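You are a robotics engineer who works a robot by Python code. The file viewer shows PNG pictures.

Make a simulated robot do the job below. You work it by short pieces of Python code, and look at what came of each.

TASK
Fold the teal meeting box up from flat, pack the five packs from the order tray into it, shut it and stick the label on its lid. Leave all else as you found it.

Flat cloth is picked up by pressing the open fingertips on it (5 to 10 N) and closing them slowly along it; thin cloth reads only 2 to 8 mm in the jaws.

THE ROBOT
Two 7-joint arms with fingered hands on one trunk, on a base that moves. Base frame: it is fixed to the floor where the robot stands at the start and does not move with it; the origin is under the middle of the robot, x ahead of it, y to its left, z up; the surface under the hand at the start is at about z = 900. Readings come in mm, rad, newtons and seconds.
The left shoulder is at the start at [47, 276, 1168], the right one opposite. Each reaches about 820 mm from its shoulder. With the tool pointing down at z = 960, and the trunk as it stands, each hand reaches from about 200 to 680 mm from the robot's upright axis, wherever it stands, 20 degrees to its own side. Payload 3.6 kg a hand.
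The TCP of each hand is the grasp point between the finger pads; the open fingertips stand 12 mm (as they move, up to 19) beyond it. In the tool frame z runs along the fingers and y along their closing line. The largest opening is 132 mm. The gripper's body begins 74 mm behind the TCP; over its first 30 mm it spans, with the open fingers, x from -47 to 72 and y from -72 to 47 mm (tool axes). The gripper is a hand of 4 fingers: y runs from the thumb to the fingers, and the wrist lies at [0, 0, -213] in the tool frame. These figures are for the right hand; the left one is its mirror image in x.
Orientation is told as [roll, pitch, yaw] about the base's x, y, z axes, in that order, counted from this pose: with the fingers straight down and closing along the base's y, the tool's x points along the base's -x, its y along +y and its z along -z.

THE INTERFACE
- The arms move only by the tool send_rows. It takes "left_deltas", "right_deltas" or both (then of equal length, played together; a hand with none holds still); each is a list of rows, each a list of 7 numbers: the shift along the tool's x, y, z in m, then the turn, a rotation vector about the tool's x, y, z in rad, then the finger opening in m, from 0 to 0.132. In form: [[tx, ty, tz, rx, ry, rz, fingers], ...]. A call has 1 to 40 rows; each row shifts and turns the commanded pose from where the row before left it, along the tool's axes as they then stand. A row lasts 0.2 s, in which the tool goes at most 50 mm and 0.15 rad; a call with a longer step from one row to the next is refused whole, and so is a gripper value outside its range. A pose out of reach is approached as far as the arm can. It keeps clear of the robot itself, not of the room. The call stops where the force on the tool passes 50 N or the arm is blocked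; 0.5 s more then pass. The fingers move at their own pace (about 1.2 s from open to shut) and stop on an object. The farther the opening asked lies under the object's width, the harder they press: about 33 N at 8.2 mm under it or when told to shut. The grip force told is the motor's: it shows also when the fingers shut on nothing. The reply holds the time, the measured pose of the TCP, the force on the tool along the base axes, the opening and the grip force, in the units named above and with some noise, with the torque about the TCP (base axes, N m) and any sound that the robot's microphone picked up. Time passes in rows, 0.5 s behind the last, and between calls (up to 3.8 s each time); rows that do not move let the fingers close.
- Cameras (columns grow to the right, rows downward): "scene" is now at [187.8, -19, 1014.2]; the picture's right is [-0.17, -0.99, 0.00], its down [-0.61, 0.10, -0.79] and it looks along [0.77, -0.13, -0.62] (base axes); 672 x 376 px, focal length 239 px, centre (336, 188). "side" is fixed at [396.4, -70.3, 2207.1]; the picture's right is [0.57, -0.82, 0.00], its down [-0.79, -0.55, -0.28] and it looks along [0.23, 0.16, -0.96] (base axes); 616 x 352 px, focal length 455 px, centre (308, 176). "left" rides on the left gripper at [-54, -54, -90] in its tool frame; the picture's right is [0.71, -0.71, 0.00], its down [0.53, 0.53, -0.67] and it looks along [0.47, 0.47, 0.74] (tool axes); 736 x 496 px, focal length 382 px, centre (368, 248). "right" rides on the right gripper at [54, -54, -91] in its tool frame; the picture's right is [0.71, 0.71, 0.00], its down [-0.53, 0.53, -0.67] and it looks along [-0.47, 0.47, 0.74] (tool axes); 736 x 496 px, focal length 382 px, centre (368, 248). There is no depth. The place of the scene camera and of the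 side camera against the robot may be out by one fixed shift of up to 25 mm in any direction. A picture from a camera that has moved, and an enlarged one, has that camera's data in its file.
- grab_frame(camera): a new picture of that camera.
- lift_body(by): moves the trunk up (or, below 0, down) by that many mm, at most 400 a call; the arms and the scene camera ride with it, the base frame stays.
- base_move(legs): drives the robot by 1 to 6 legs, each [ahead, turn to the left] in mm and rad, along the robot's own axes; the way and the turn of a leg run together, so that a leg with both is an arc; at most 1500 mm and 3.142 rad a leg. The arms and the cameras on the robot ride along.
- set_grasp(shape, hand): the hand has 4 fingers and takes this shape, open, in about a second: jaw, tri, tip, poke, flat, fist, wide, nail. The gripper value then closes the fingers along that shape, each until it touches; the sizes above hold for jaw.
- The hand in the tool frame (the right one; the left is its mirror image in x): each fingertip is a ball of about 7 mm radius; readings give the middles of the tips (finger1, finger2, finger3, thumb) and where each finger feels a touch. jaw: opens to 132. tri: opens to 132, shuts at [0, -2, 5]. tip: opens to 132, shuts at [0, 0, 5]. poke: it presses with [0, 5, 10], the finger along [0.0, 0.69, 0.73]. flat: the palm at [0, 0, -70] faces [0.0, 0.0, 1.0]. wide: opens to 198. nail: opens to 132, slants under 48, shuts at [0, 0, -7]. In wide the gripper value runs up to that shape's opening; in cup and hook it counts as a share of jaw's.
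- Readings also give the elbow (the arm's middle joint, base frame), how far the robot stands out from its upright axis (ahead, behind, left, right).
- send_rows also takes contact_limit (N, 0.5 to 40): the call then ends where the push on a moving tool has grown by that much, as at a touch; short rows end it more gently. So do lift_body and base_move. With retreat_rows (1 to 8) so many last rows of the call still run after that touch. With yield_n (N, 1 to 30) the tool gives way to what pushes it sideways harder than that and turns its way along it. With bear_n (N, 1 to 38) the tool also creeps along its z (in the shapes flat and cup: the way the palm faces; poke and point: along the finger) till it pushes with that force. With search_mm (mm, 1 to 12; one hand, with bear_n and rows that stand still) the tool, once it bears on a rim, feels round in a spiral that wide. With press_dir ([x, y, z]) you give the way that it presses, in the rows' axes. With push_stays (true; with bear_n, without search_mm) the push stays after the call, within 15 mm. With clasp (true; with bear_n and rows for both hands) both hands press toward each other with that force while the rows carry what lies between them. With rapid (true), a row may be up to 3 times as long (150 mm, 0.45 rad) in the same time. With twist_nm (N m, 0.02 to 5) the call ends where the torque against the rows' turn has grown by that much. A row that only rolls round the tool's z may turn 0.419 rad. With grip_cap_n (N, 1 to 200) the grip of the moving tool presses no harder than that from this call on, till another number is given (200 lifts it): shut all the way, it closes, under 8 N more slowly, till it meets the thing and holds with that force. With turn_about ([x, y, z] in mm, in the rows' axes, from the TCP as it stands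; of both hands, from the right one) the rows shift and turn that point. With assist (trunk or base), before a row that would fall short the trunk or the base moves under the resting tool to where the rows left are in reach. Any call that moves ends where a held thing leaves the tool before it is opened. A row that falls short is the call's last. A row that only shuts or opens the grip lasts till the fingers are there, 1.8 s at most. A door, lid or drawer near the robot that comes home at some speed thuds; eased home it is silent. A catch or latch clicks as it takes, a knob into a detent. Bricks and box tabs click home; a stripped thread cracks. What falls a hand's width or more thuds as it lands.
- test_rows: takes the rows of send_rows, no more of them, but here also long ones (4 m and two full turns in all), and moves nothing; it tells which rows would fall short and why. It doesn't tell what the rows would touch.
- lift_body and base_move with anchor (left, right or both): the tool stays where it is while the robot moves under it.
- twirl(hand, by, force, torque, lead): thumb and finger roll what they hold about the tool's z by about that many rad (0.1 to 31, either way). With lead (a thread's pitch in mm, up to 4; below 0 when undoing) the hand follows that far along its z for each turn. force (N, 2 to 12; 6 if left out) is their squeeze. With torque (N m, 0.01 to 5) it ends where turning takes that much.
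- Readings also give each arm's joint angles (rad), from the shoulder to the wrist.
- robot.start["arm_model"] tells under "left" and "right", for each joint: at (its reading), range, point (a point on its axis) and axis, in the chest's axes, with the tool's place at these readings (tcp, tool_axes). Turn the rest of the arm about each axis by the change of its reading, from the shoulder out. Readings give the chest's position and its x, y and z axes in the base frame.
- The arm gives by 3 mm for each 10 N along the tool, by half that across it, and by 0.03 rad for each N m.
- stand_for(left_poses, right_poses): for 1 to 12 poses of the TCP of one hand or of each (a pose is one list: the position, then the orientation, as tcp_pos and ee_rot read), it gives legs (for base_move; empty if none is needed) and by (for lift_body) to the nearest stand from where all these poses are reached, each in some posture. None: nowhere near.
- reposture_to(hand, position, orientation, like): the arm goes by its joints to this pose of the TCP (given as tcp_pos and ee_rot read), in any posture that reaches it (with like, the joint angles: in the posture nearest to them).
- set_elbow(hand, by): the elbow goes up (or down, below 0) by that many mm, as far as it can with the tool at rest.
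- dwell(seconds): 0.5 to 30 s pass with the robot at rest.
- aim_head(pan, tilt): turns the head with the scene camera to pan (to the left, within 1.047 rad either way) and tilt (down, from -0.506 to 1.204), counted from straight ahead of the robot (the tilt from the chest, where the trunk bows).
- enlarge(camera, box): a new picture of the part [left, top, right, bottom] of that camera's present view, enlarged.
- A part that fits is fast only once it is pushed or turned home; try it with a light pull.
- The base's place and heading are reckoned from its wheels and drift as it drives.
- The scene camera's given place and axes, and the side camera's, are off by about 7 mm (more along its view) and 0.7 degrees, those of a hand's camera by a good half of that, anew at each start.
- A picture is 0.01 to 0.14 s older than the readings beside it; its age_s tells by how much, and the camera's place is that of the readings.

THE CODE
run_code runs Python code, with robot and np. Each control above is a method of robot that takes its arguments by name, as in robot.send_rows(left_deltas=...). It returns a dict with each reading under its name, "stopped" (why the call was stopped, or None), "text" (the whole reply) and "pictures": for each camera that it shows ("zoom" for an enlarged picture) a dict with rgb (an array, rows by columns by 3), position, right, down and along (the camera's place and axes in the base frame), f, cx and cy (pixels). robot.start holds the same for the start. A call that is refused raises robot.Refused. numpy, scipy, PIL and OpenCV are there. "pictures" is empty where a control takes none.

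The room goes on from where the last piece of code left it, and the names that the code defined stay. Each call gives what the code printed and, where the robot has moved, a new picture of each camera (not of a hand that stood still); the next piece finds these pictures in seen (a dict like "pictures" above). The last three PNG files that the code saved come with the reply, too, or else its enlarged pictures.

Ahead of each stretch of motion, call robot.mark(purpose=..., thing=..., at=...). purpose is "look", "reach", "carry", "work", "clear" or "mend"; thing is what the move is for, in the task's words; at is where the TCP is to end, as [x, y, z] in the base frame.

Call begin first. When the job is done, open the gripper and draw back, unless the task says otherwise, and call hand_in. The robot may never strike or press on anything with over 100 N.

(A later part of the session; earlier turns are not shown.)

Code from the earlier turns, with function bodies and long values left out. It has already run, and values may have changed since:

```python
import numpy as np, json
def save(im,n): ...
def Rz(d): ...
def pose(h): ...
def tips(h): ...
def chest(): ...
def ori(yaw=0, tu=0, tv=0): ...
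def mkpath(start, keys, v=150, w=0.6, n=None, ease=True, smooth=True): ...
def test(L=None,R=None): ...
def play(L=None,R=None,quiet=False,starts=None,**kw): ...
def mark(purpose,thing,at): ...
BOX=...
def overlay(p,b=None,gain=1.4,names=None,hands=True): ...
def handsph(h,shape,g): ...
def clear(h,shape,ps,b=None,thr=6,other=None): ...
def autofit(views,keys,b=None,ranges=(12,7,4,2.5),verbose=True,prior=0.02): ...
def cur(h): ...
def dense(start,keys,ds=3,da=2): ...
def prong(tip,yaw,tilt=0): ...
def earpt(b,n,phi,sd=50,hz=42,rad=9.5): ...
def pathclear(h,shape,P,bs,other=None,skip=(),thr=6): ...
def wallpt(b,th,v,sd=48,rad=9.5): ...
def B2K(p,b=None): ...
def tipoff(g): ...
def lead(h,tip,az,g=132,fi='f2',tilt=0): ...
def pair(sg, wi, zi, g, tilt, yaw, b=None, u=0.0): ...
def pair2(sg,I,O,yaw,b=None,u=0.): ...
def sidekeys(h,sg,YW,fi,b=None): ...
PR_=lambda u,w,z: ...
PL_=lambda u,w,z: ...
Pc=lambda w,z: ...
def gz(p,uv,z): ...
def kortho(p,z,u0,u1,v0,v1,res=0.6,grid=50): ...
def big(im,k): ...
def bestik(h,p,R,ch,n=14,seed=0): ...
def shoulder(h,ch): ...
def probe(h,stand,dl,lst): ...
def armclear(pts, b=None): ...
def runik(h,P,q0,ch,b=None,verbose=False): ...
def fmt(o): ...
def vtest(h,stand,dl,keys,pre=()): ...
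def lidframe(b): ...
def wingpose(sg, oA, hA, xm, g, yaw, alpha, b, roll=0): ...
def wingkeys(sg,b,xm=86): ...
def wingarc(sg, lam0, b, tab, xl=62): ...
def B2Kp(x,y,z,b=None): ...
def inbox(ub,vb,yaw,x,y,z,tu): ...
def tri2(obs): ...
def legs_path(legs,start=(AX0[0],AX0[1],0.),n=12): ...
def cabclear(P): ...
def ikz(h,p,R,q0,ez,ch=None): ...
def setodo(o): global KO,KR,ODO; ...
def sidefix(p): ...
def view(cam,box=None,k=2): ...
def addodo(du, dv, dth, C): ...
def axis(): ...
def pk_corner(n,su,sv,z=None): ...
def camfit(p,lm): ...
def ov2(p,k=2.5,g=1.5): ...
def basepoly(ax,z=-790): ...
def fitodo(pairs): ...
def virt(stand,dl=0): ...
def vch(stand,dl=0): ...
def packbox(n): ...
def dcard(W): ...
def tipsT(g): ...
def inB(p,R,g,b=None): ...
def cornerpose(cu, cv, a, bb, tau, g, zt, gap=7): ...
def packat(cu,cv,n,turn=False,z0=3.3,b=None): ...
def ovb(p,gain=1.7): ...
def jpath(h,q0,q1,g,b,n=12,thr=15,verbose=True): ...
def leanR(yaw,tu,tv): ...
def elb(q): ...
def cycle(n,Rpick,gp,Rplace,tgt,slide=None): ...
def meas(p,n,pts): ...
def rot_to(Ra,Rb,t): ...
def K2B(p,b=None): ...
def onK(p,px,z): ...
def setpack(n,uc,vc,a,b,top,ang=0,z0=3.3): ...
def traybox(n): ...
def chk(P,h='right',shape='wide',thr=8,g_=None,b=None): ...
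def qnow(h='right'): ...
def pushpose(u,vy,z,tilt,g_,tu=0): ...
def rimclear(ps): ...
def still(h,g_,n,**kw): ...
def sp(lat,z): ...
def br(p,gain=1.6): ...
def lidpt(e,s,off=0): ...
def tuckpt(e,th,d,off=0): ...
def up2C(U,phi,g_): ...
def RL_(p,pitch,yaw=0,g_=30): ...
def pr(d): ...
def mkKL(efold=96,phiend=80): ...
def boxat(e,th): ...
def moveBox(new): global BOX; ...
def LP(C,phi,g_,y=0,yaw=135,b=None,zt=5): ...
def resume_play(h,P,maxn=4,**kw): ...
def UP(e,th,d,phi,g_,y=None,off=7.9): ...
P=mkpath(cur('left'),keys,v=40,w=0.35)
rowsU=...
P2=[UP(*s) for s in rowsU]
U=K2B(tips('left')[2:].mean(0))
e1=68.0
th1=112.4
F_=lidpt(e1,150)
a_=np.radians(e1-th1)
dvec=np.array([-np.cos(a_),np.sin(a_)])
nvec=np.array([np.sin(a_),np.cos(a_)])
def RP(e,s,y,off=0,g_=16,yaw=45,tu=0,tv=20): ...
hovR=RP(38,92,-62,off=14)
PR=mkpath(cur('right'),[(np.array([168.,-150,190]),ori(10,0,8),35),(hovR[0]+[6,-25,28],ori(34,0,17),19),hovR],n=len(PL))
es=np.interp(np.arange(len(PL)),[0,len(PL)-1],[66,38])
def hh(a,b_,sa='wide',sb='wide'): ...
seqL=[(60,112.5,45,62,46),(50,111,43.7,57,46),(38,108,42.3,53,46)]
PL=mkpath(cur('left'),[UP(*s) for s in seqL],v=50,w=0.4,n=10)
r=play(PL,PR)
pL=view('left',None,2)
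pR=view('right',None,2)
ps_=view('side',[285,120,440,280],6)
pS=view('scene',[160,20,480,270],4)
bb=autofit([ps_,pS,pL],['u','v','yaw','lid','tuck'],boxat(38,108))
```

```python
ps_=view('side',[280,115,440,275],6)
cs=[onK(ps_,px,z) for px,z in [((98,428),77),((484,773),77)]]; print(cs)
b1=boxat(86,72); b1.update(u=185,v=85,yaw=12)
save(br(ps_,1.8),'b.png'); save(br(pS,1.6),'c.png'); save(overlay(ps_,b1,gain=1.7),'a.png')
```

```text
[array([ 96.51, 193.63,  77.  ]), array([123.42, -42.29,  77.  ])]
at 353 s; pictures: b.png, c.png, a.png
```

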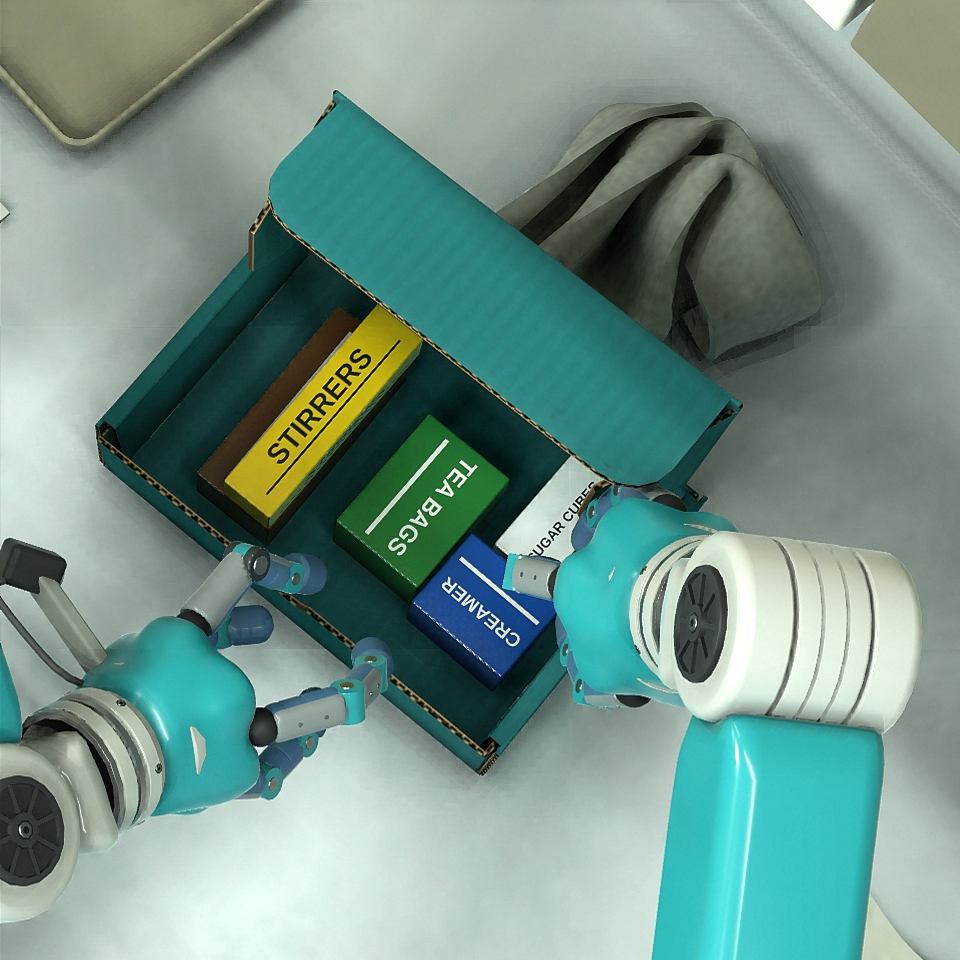

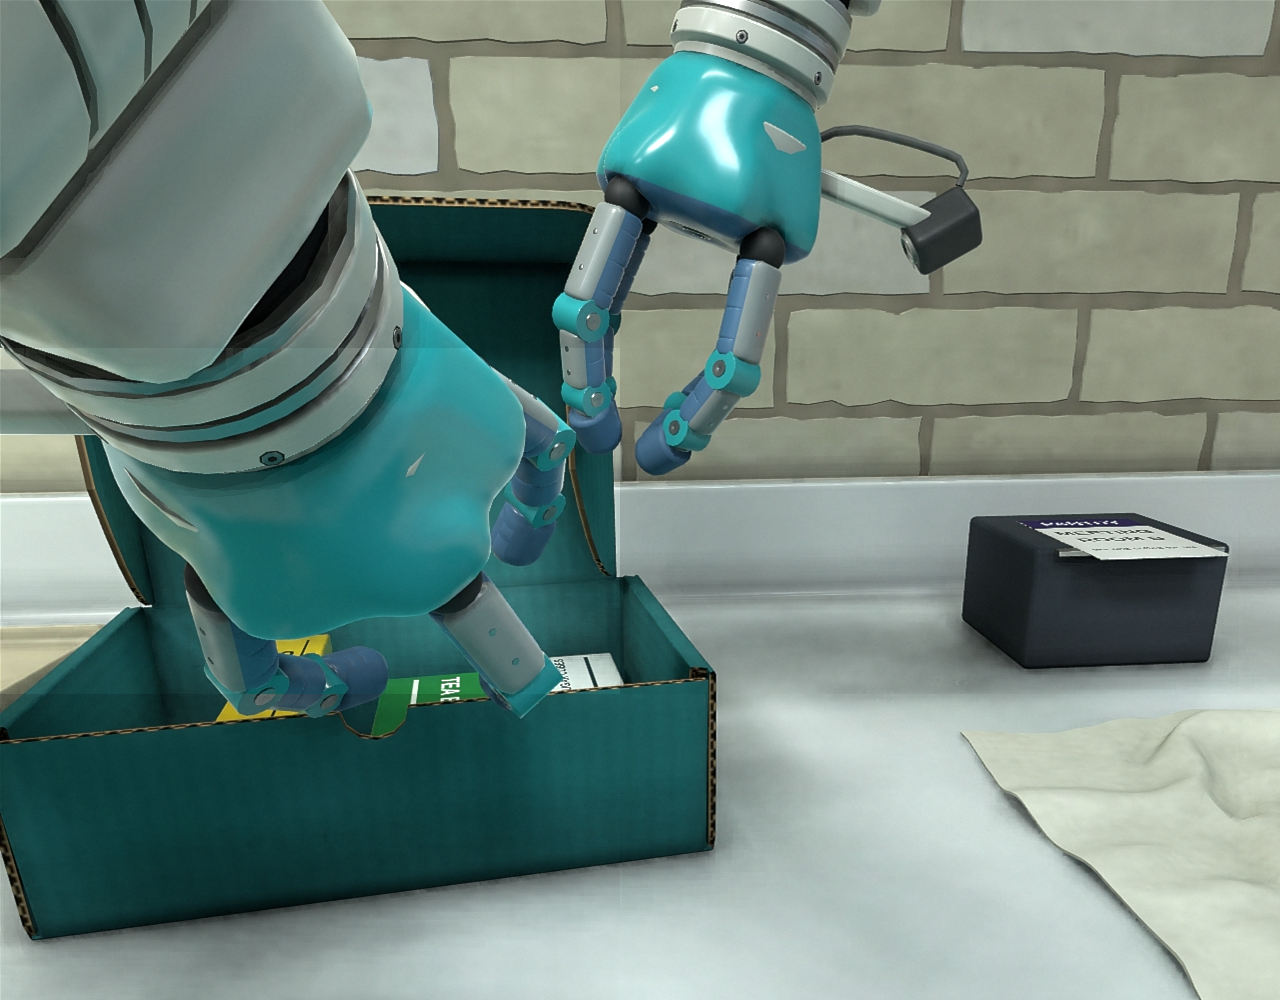

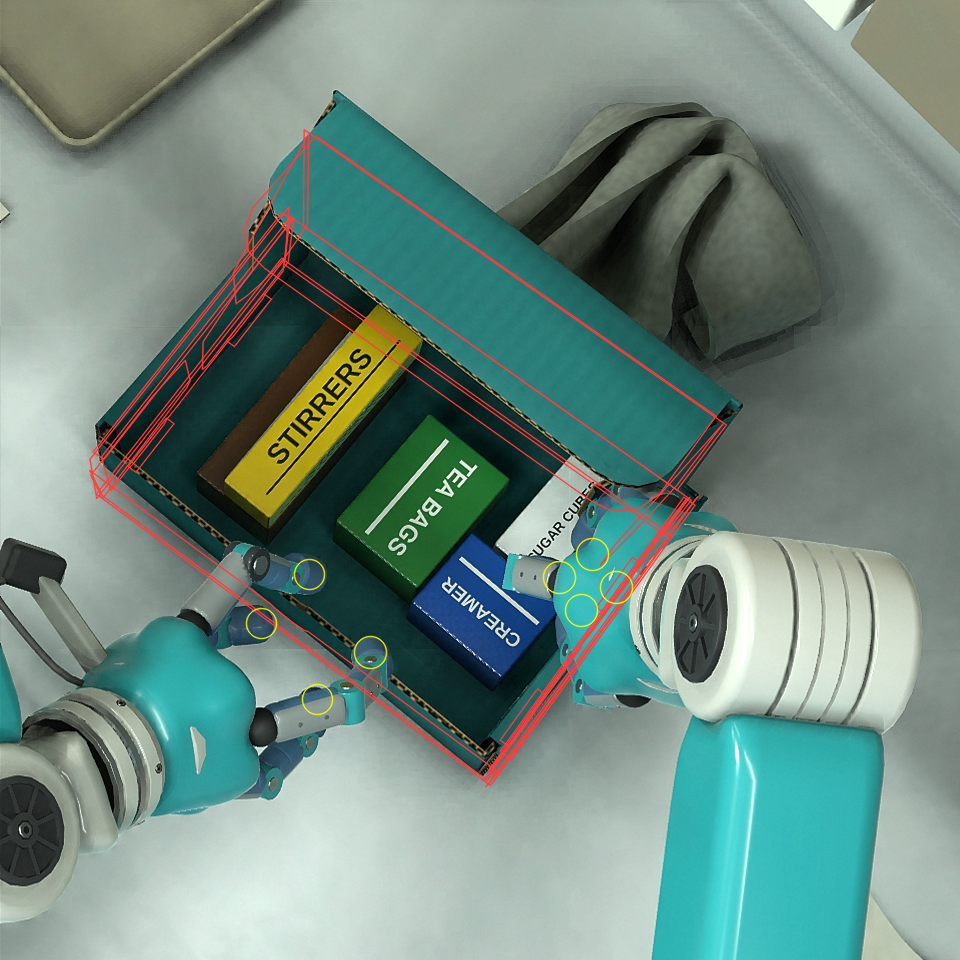

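```python
b1=boxat(88,70); b1.update(u=192,v=86,yaw=7,wR=104)
bb=autofit([ps_,pS,pL,pR],['u','v','yaw','lid','tuck','wR','wL'],b1)
save(overlay(ps_,bb,gain=1.7),'a.png'); save(overlay(pS,bb,gain=1.5),'b.png'); save(overlay(pR,bb,gain=1.5),'c.png')
print(r['right_contact_force'],r['right_touch'])
```

```text
{'u': (194.2, 0.5), 'v': (90.1, 0.4), 'yaw': (9.1, 0.2), 'lid': (2.3, 0.2), 'tuck': (73.7, 0.6), 'wR': (113.5, 0.8), 'wL': (96.3, 0.7)} n 283 med 0.34
[-0.5, -1.2, -0.3] [None, None, [-45.6, 4.2, -28.9], None]
at 353 s; pictures: a.png, b.png, c.png
```

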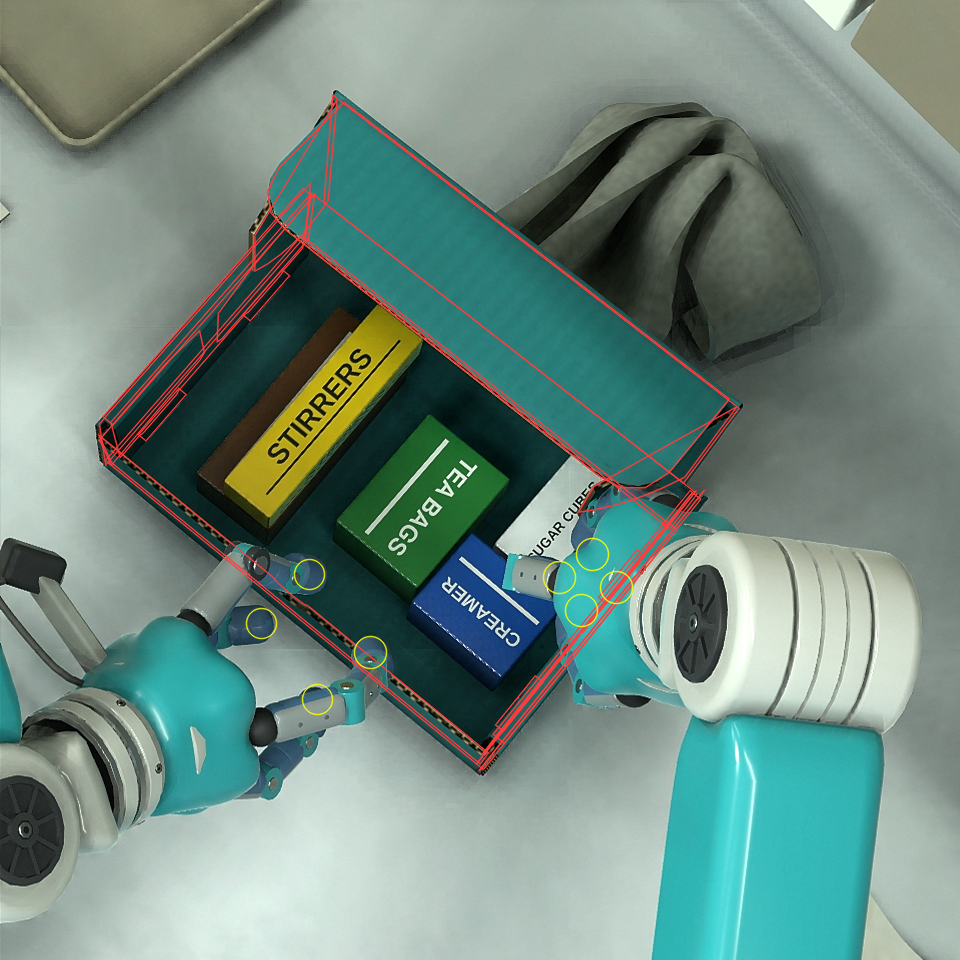

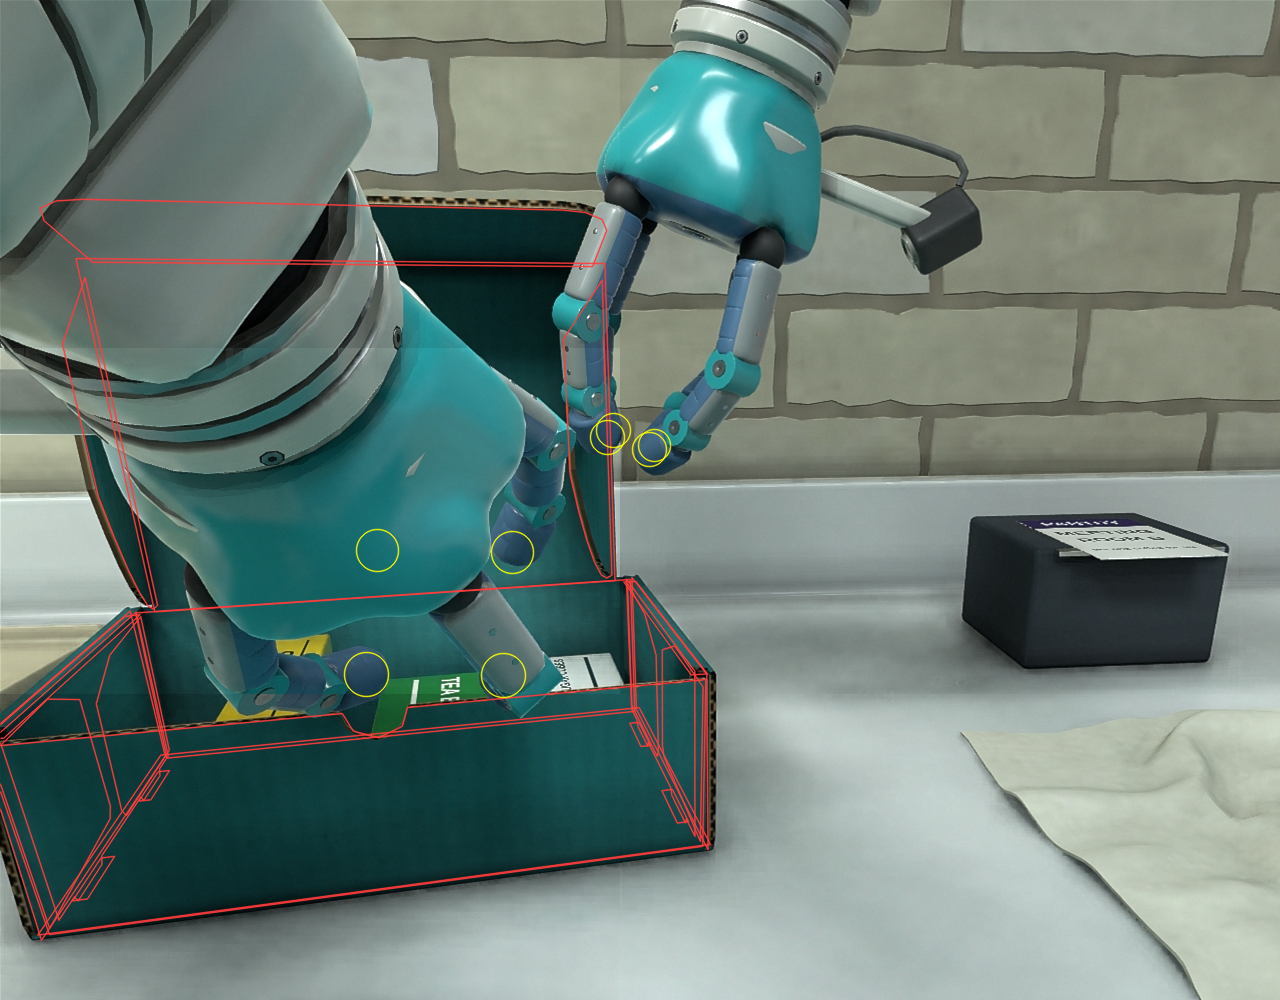

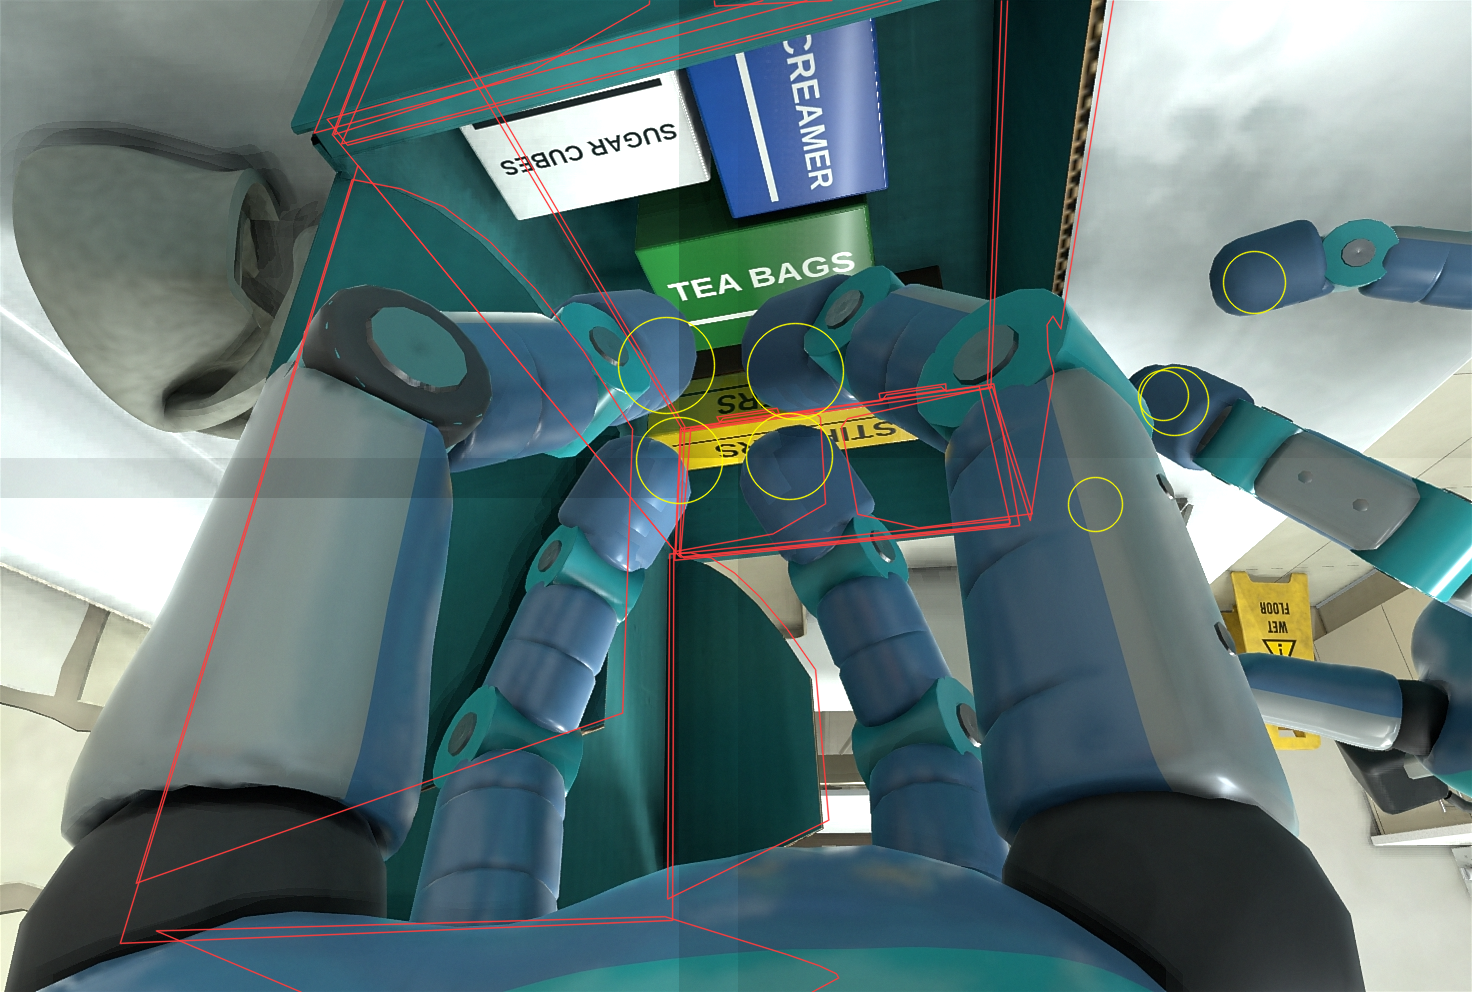

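```python
moveBox({k_:bb[k_] for k_ in ['u','v','yaw','lid','tuck','wR','wL']})
print('R cam sugar',[K2B(onK(pR,px,39)).round(1) for px in [(519,220),(710,180),(675,72),(462,127)]])
print('R cam creamer',[K2B(onK(pR,px,43.2)).round(1) for px in [(735,217),(887,188),(872,20)]])
print('R cam wall top inner',[K2B(onK(pR,px,77)).round(1) for px in [(345,152),(462,127),(675,70),(870,20)]])
print('R cam wall top outer',[K2B(onK(pR,px,77)).round(1) for px in [(293,128),(500,70),(700,18)]])
print('R cam front top',[K2B(onK(pR,px,76)).round(1) for px in [(1098,10),(1060,285)]])
print('side creamer',[K2B(onK(ps_,px,43.2)).round(1) for px in [(411,607),(470,533),(500,673)]])
print('side tea',[K2B(onK(ps_,px,45.2)).round(1) for px in [(336,516),(428,415),(508,478),(417,585)]])
print('side stir',[K2B(onK(ps_,px,63.5)).round(1) for px in [(225,478),(268,515),(422,340)]])
print('side coffee',[K2B(onK(ps_,px,38.5)).round(1) for px in [(197,473),(341,307)]])
print('side front top',[K2B(onK(ps_,px,76)).round(1) for px in [(105,440),(230,545),(400,685),(482,752)]])
save(ovb(ps_),'a.png')
```

```text
R cam sugar [array([ 68.9, -56.4,  39. ]), array([  9.1, -55.7,  39. ]), array([  8.3, -88.4,  39. ]), array([ 67.9, -88.3,  39. ])]
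R cam creamer [array([  4.6, -44.8,  43.2]), array([-39.1, -44. ,  43.2]), array([-40. , -91.2,  43.2])]
R cam wall top inner [array([  73.8, -112.1,   77. ]), array([  45.7, -111. ,   77. ]), array([  -1.5, -111.4,   77. ]), array([ -39.2, -111.4,   77. ])]
R cam wall top outer [array([  80.4, -119.8,   77. ]), array([  31.5, -120.1,   77. ]), array([  -9.2, -119.6,   77. ])]
R cam front top [array([ -79.5, -102.1,   76. ]), array([-80. , -29.8,  76. ])]
side creamer [array([-45.4, -45. ,  43.2]), array([  0.4, -44.3,  43.2]), array([-43.2, -96.4,  43.2])]
side tea [array([-34.4,   9.4,  45.2]), array([32.5,  6.9, 45.2]), array([ 32.6, -41.6,  45.2]), array([-35.8, -40.8,  45.2])]
side stir [array([-57.7,  58.9,  63.5]), array([-58.5,  32.2,  63.5]), array([54.6, 30.3, 63.5])]
side coffee [array([-59.3,  74.4,  38.5]), array([49.8, 74. , 38.5])]
side front top [array([-82.2, 111.6,  76. ]), array([-83.3,  35. ,  76. ]), array([-83.8, -65.6,  76. ]), array([ -83.8, -113. ,   76. ])]
at 353 s; pictures: a.png
```

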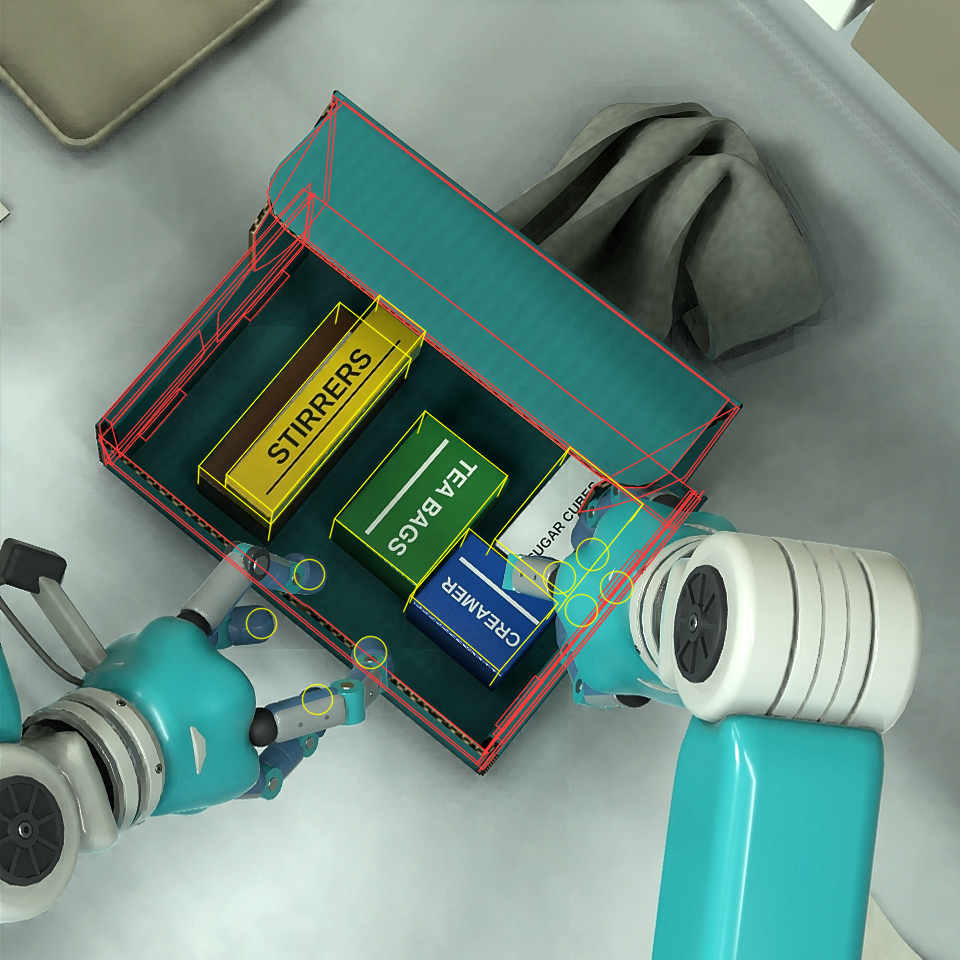

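```python
y0=-8
def Lw2C(Lw,phi,g_):
    a=np.radians(phi); return Lw+(g_/2+7)/2**.5*np.array([np.cos(a),np.sin(a)])
def LW(e,th,d,phi,g_,off=7.9): return LP(Lw2C(tuckpt(e,th,d,off),phi,g_),phi,g_,y=y0)
e1=90-BOX['lid']-0.4; th1=BOX['tuck']; print(e1,th1)
hovL=LW(e1,th1,54,15,68,off=20)
kL=[(np.array([88.,62,165]),Rz(2)@ori(135,42,0),55),LP(np.array([-45,262]),22,68,y=y0),LP(Lw2C(tuckpt(e1,th1,68,32),15,68),15,68,y=y0),hovL+(70,)]
PL=mkpath(cur('left'),kL,v=150,w=0.55)
wait=inB((-42,-128,160),ori(45,48,0),22)
kR=[inB(K2B(pose('right')[0])+[-10,-24,0],Rz(-BOX['yaw'])@pose('right')[1],14)+(60,),wait]
PR=mkpath(cur('right'),kR,n=len(PL))
bw=dict(BOX); bw['wR']=100
print(len(PL),len(PR)); chk(PL,'left',thr=12,b=bw); print('R'); chk(PR,'right',thr=8,b=bw)
print([hh(a,b_)[0] for a,b_ in zip(PL,PR)])
# closing path
def fix(e,beta,g_,su=130):
    phi=90-beta-e; return LP(up2C(lidpt(e,su,7.9),phi,g_),phi,g_,y=y0)
def thd(ps,e):
    t=np.array([K2B(ps[0]+ps[1]@v_) for v_ in tipsT(ps[2]).values()]); t=t[np.argsort(t[:,2])[:2]].mean(0) if False else t[[0,1]].mean(0)
    v_=t[[0,2]]-lidpt(e,150); rho=np.linalg.norm(v_); a=np.degrees(np.arctan2(v_[1],-v_[0])); return round(e-a+np.degrees(np.arcsin(7.9/rho)),1),round((rho**2-7.9**2)**.5,1)
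CL=[LW(e1,th1,54,15,68),LW(83,88,52,15,68),LW(76,101,50.5,15,68),LW(69,108,49.3,15,68),fix(62,12,68),fix(50,12,68),fix(38,12.5,68),fix(28,13.5,68),fix(24,16,68),fix(17,36,68),fix(0,55,68)]
print([thd(p,e) for p,e in zip(CL,[e1,83,76,69,62,50,38,28,24,17,0])])
print(pr(runik('left',PL+dense(PL[-1],CL,ds=15,da=6),qnow('left'),chest(),BOX)[1])); t_=test(PL,PR); t_=test([x_[:3] for x_ in kL]+CL,None)
```

```text
87.3 73.7
12 12
11 [243.  90. 270.] [('f1T', 'tuck', 10.4), ('f2T', 'tuck', 10.4)]
R
0 [197. -21. 159.] [('f3p', 'tuck', 7.7), ('f3d', 'wR', -6.0)]
1 [195. -34. 159.] [('f3m', 'wR', 6.7)]
[68, 66, 64, 58, 57, 55, 49, 52, 69, 86, 90, 88]
[(np.float64(49.1), np.float64(35.0)), (np.float64(76.3), np.float64(25.6)), (np.float64(114.5), np.float64(20.7)), (np.float64(137.6), np.float64(21.8)), (np.float64(142.9), np.float64(23.5)), (np.float64(142.9), np.float64(23.5)), (np.float64(142.7), np.float64(23.3)), (np.float64(142.1), np.float64(22.9)), (np.float64(140.8), np.float64(21.9)), (np.float64(130.7), np.float64(13.7)), (np.float64(123.0), np.float64(5.3))]
{'err': 0.0, 'ea': 0.0, 'marg': 0.19, 'j': 7.0, 'at': [135.0, 73.0, 118.0], 'card': 46.0, 'lid': 122.0, 'ez': 319.0}
TEST every row is in reach
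left fingertips at the last pose, as now bent (base frame): [[720.0, 51.0, 1159.0], [717.0, 8.0, 1159.0], [758.0, 5.0, 1169.0], [761.0, 48.0, 1170.0]]
right fingertips at the last pose, as now bent (base frame): [[636.0, -95.0, 1048.0], [638.0, -74.0, 1049.0], [654.0, -73.0, 1065.0], [650.0, -96.0, 1064.0]]
TEST every row is in reach
left fingertips at the last pose, as now bent (base frame): [[596.0, 60.0, 955.0], [593.0, 18.0, 955.0], [628.0, 15.0, 978.0], [631.0, 57.0, 979.0]]
at 353 s; pictures: scene, side
```

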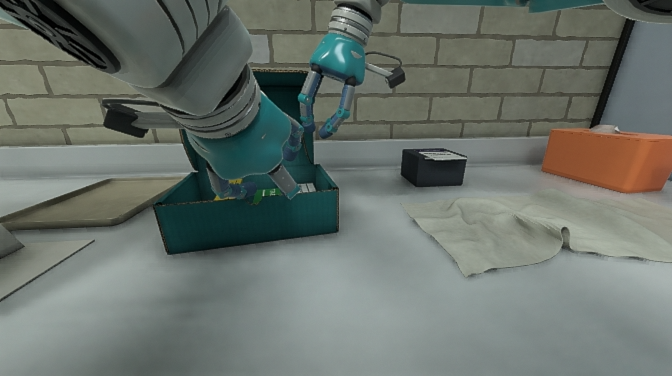

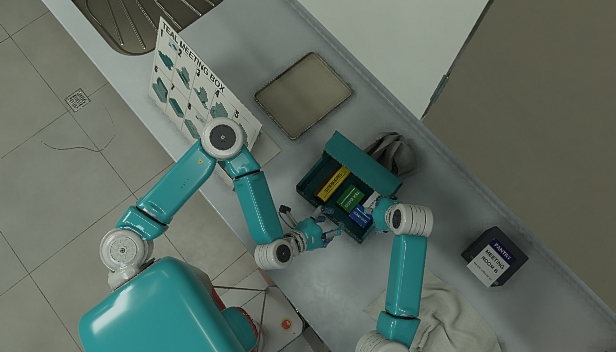

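```python
wait=inB((-26,-108,160),ori(45,48,0),22)
kR=[inB(K2B(pose('right')[0])+[-10,-24,0],Rz(-BOX['yaw'])@pose('right')[1],14)+(60,),inB((-30,-126,160),ori(38,22,10),18),wait]
PR=mkpath(cur('right'),kR,n=len(PL)); chk(PR,'right',thr=8,b=bw); print([hh(a,b_)[0] for a,b_ in zip(PL,PR)])
PR=[(p[0],p[1],14 if i<6 else 22) for i,p in enumerate(PR)]
mark('mend','lid of the teal meeting box',PL[-1][0])
r=play(PL,PR)
pL=view('left',None,2); pR=view('right',None,2); ps_=view('side',[280,115,440,275],6); pS=view('scene',[120,20,440,270],4)
b1=dict(BOX); b1['wR']=99
bb=autofit([ps_,pS,pL,pR],['u','v','yaw','lid','tuck','wR','wL'],b1)
save(overlay(pS,bb,gain=1.5),'b.png'); save(overlay(pR,bb,gain=1.5),'c.png'); save(overlay(pL,bb,gain=1.3),'a.png')
```

```text
0 [197. -22. 159.] [('f3d', 'wR', -5.3)]
1 [195. -34. 159.] [('f3m', 'wR', 7.5)]
[68, 66, 64, 57, 55, 52, 45, 45, 58, 73, 72, 68]
t 355.9 stopped: None
  > left joints allow a turn about the tool's z of: [4.712, -1.047]
  > right joints allow a turn about the tool's z of: [3.142, -2.793]
L p [242.3  89.7 270.2] z [ 0.25  0.04 -0.97] y [-0.56 -0.81 -0.18] F [-0.2 -0.3 -0.7] g 67.8 0.1 wide q [ 1.79  0.58 -1.23  1.   -1.61  1.67  1.82] elb [ -6. 282. 408.]
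   tips [[211.9, 113.3, 258.4], [221.1, 56.6, 258.7], [276.4, 65.4, 271.0], [265.3, 122.1, 272.7]]
R p [185.6 -20.1 160.5] z [ 0.73  0.12 -0.67] y [-0.58  0.62 -0.52] F [0.5 0.2 0. ] g 21.8 0.1 wide q [ 1.43  0.43 -1.18  1.67  0.66 -1.4  -1.06] elb [ -42. -326.  283.]
   tips [[183.1, -33.7, 148.2], [179.7, -8.3, 148.4], [196.0, -5.3, 166.4], [200.1, -30.3, 166.9]]
{'u': (194.8, 0.6), 'v': (90.5, 0.5), 'yaw': (9.0, 0.3), 'lid': (1.5, 0.4), 'tuck': (73.8, 0.5), 'wR': (95.6, 2.7), 'wL': (96.2, 0.6)} n 306 med 0.47
at 356 s; pictures: scene, right, left, side, b.png, c.png, a.png
```

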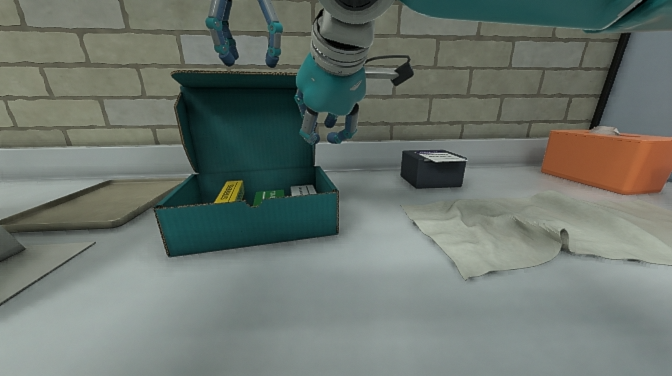

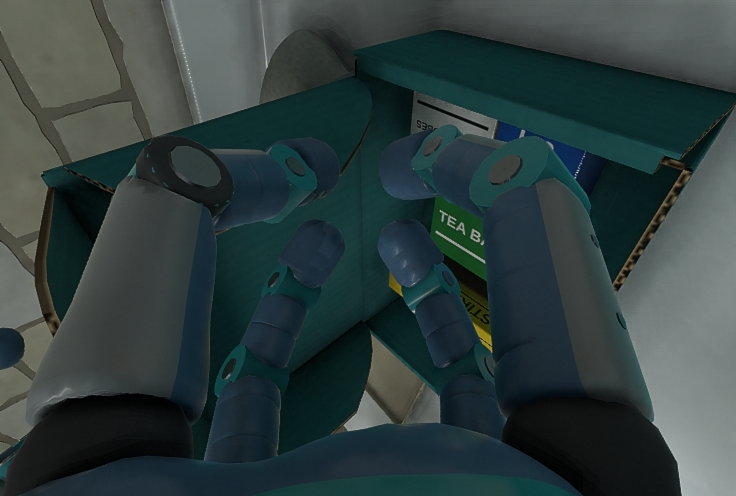

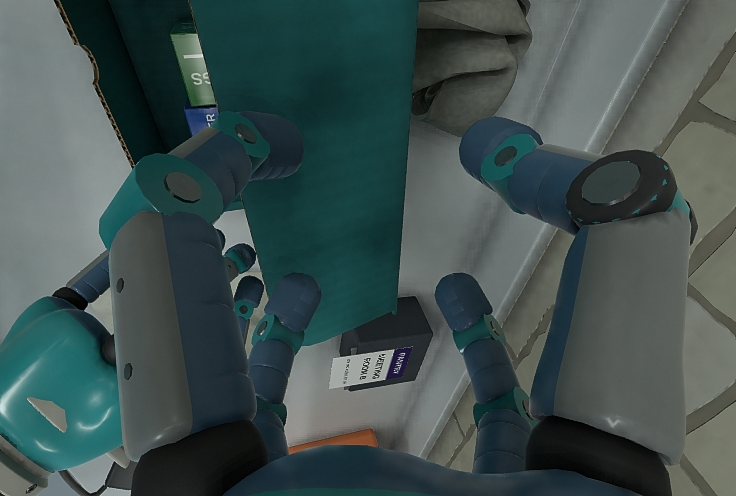

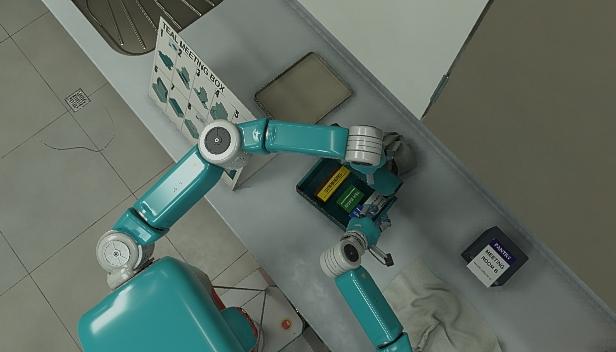

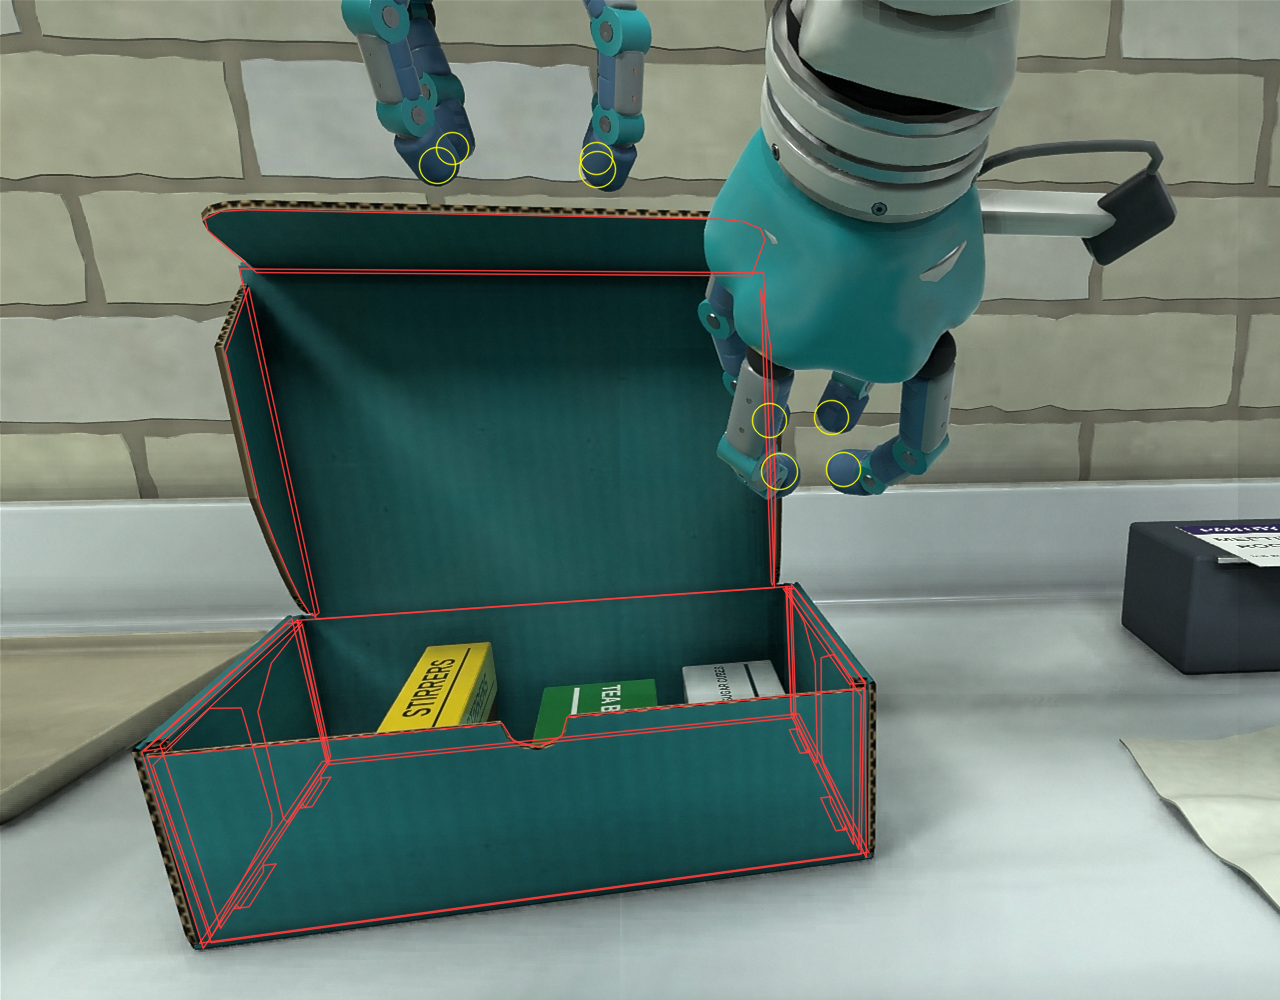

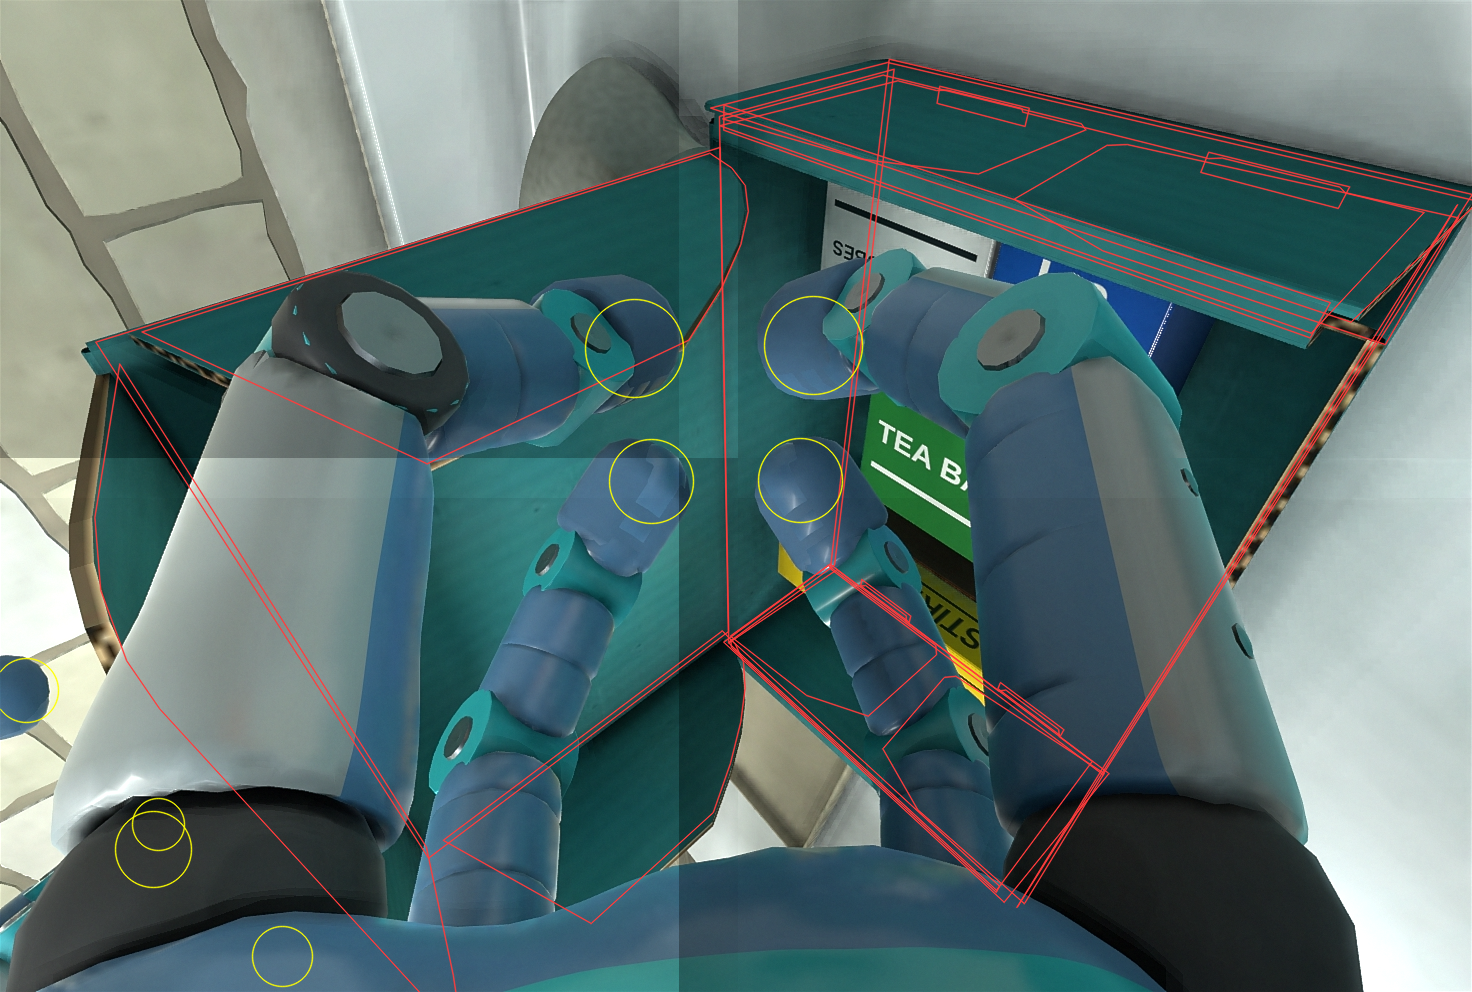

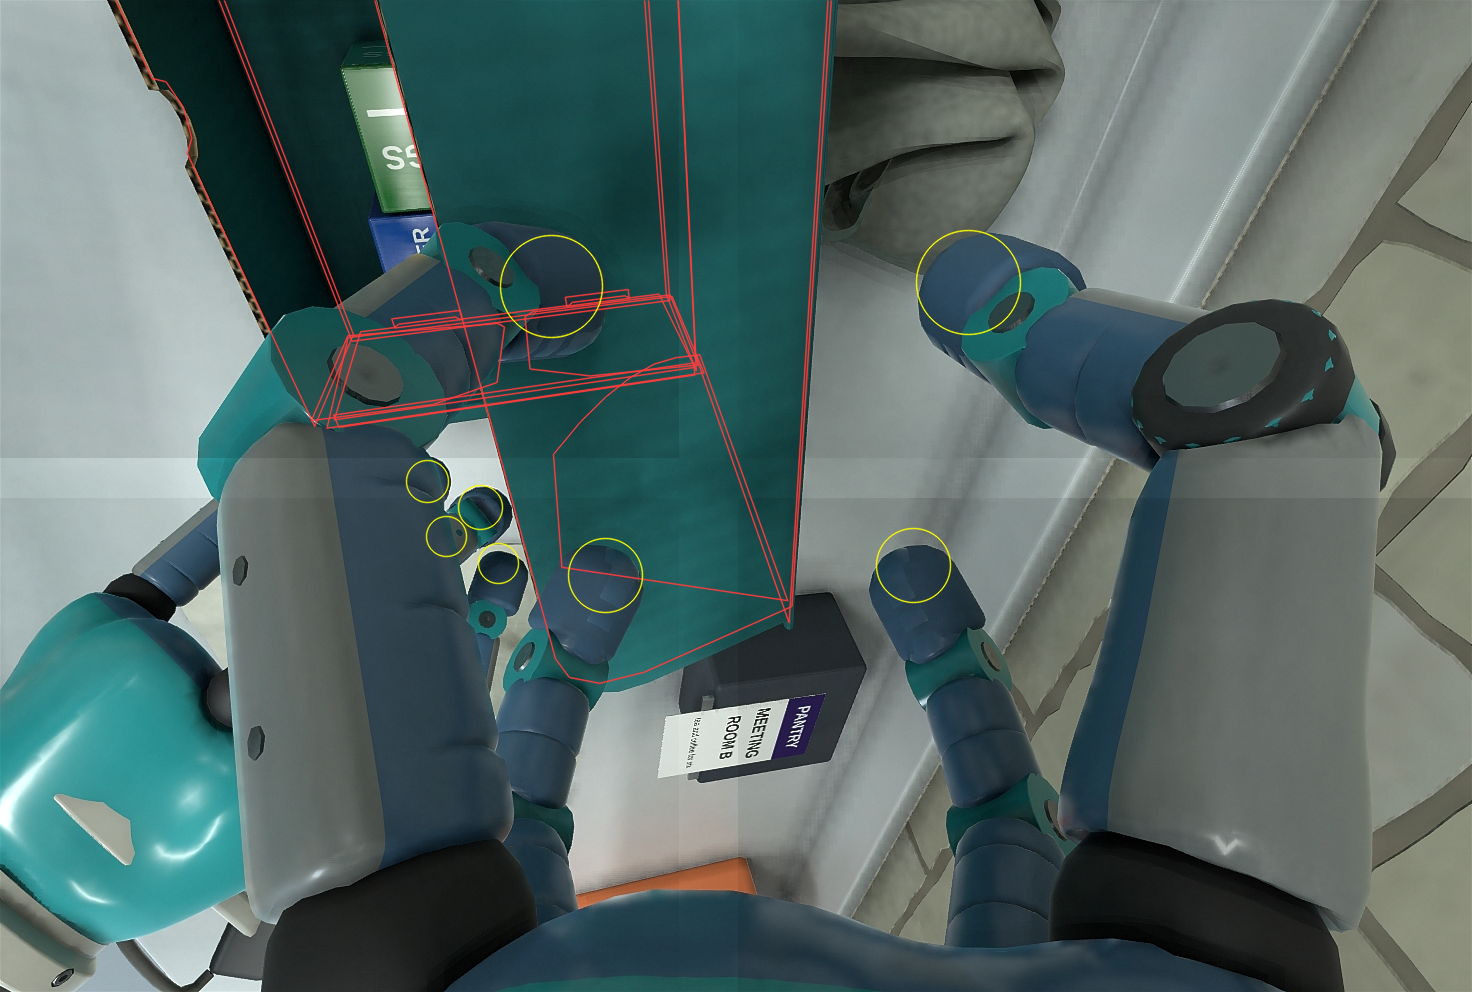

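```python
moveBox(dict(u=194.6,v=90.4,yaw=9.05,lid=1.8,tuck=73.8,wR=96.5,wL=96.2))
pz=view('scene',[290,120,335,180],14); save(overlay(pz,BOX,gain=1.8,hands=False),'a.png')
cB=K2B(pose('right')[0]); Rw=Rz(-BOX['yaw'])@pose('right')[1]; print(cB,[K2B(t).round(1) for t in tips('right')])
kN=[inB(cB+[12,4,0],Rw,22),inB(cB+[30,4,0],Rw,22),inB(cB+[30,-3.8,0],Rw,22),inB(cB+[26,-2,0],Rw,22),inB(cB+[0,-2,0],Rw,22)]
for ps in kN: print(clear('right','wide',ps,BOX,thr=8),hh(cur('left'),ps))
```

```text
[ -26.23 -107.68  160.5 ] [array([ -30.9, -120.8,  148.2]), array([-30.2, -95.2, 148.4]), array([-13.6, -94.7, 166.4]), array([ -13.5, -120. ,  166.9])]
[('f3T', 'wR', 5.3)] (58, 'f2T', 'f3m')
[('f2T', 'wR', 5.1), ('f3T', 'wR', 0.4), ('thT', 'wR', 5.6)] (50, 'f2T', 'f3m')
[('f2T', 'wR', 2.4), ('f3T', 'wR', -7.3)] (55, 'f2T', 'f3m')
[('f2T', 'wR', 6.6), ('f3T', 'wR', -6.0)] (55, 'f2T', 'f3m')
[] (68, 'f2T', 'f3m')
at 356 s; pictures: a.png
```

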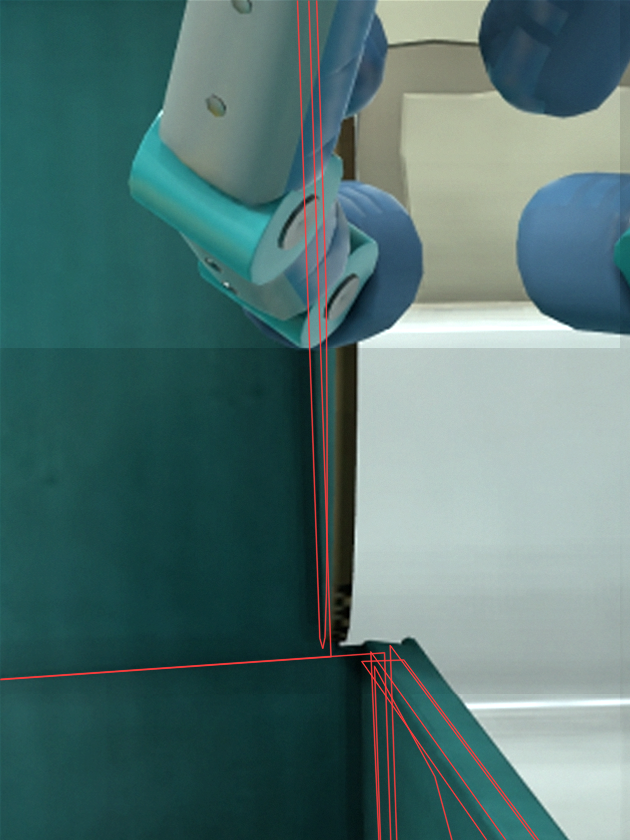

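```python
PR=mkpath(cur('right'),[kN[0],kN[1]+(60,),inB(cB+[30,-1,0],Rw,22)+(25,),kN[2]+(20,),inB(cB+[27,-1.5,0],Rw,22)+(30,),inB(cB+[0,-3,0],Rw,22)+(70,)],v=70,smooth=False)
print([ (K2B(p[0])-cB).round(1).tolist() for p in PR])
mark('mend','right wing of the lid',PR[-1][0])
r=play(None,PR)
pz=view('scene',[290,120,335,180],14); save(overlay(pz,BOX,gain=1.8,hands=False),'a.png')
pR=view('right',None,2); save(overlay(pR,BOX,gain=1.5),'c.png')
```

```text
[[6.3, 2.1, 0.0], [18.3, 4.0, 0.0], [29.7, 4.0, 0.0], [30.0, -0.6, 0.0], [29.1, -3.1, 0.0], [20.0, -1.9, 0.0], [6.7, -2.6, 0.0], [0.0, -3.0, 0.0]]
t 357.9 stopped: None
  > right joints allow a turn about the tool's z of: [3.142, -2.793]
R p [187.4 -23.6 159.7] z [ 0.73  0.12 -0.67] y [-0.58  0.62 -0.52] F [ 0.5  0.9 -0.5] g 21.8 0.1 wide q [ 1.42  0.44 -1.17  1.68  0.66 -1.4  -1.06] elb [ -44. -328.  282.]
   tips [[184.9, -37.2, 147.4], [181.5, -11.8, 147.6], [197.8, -8.8, 165.6], [201.8, -33.8, 166.1]]
at 358 s; pictures: scene, right, side, a.png, c.png
```

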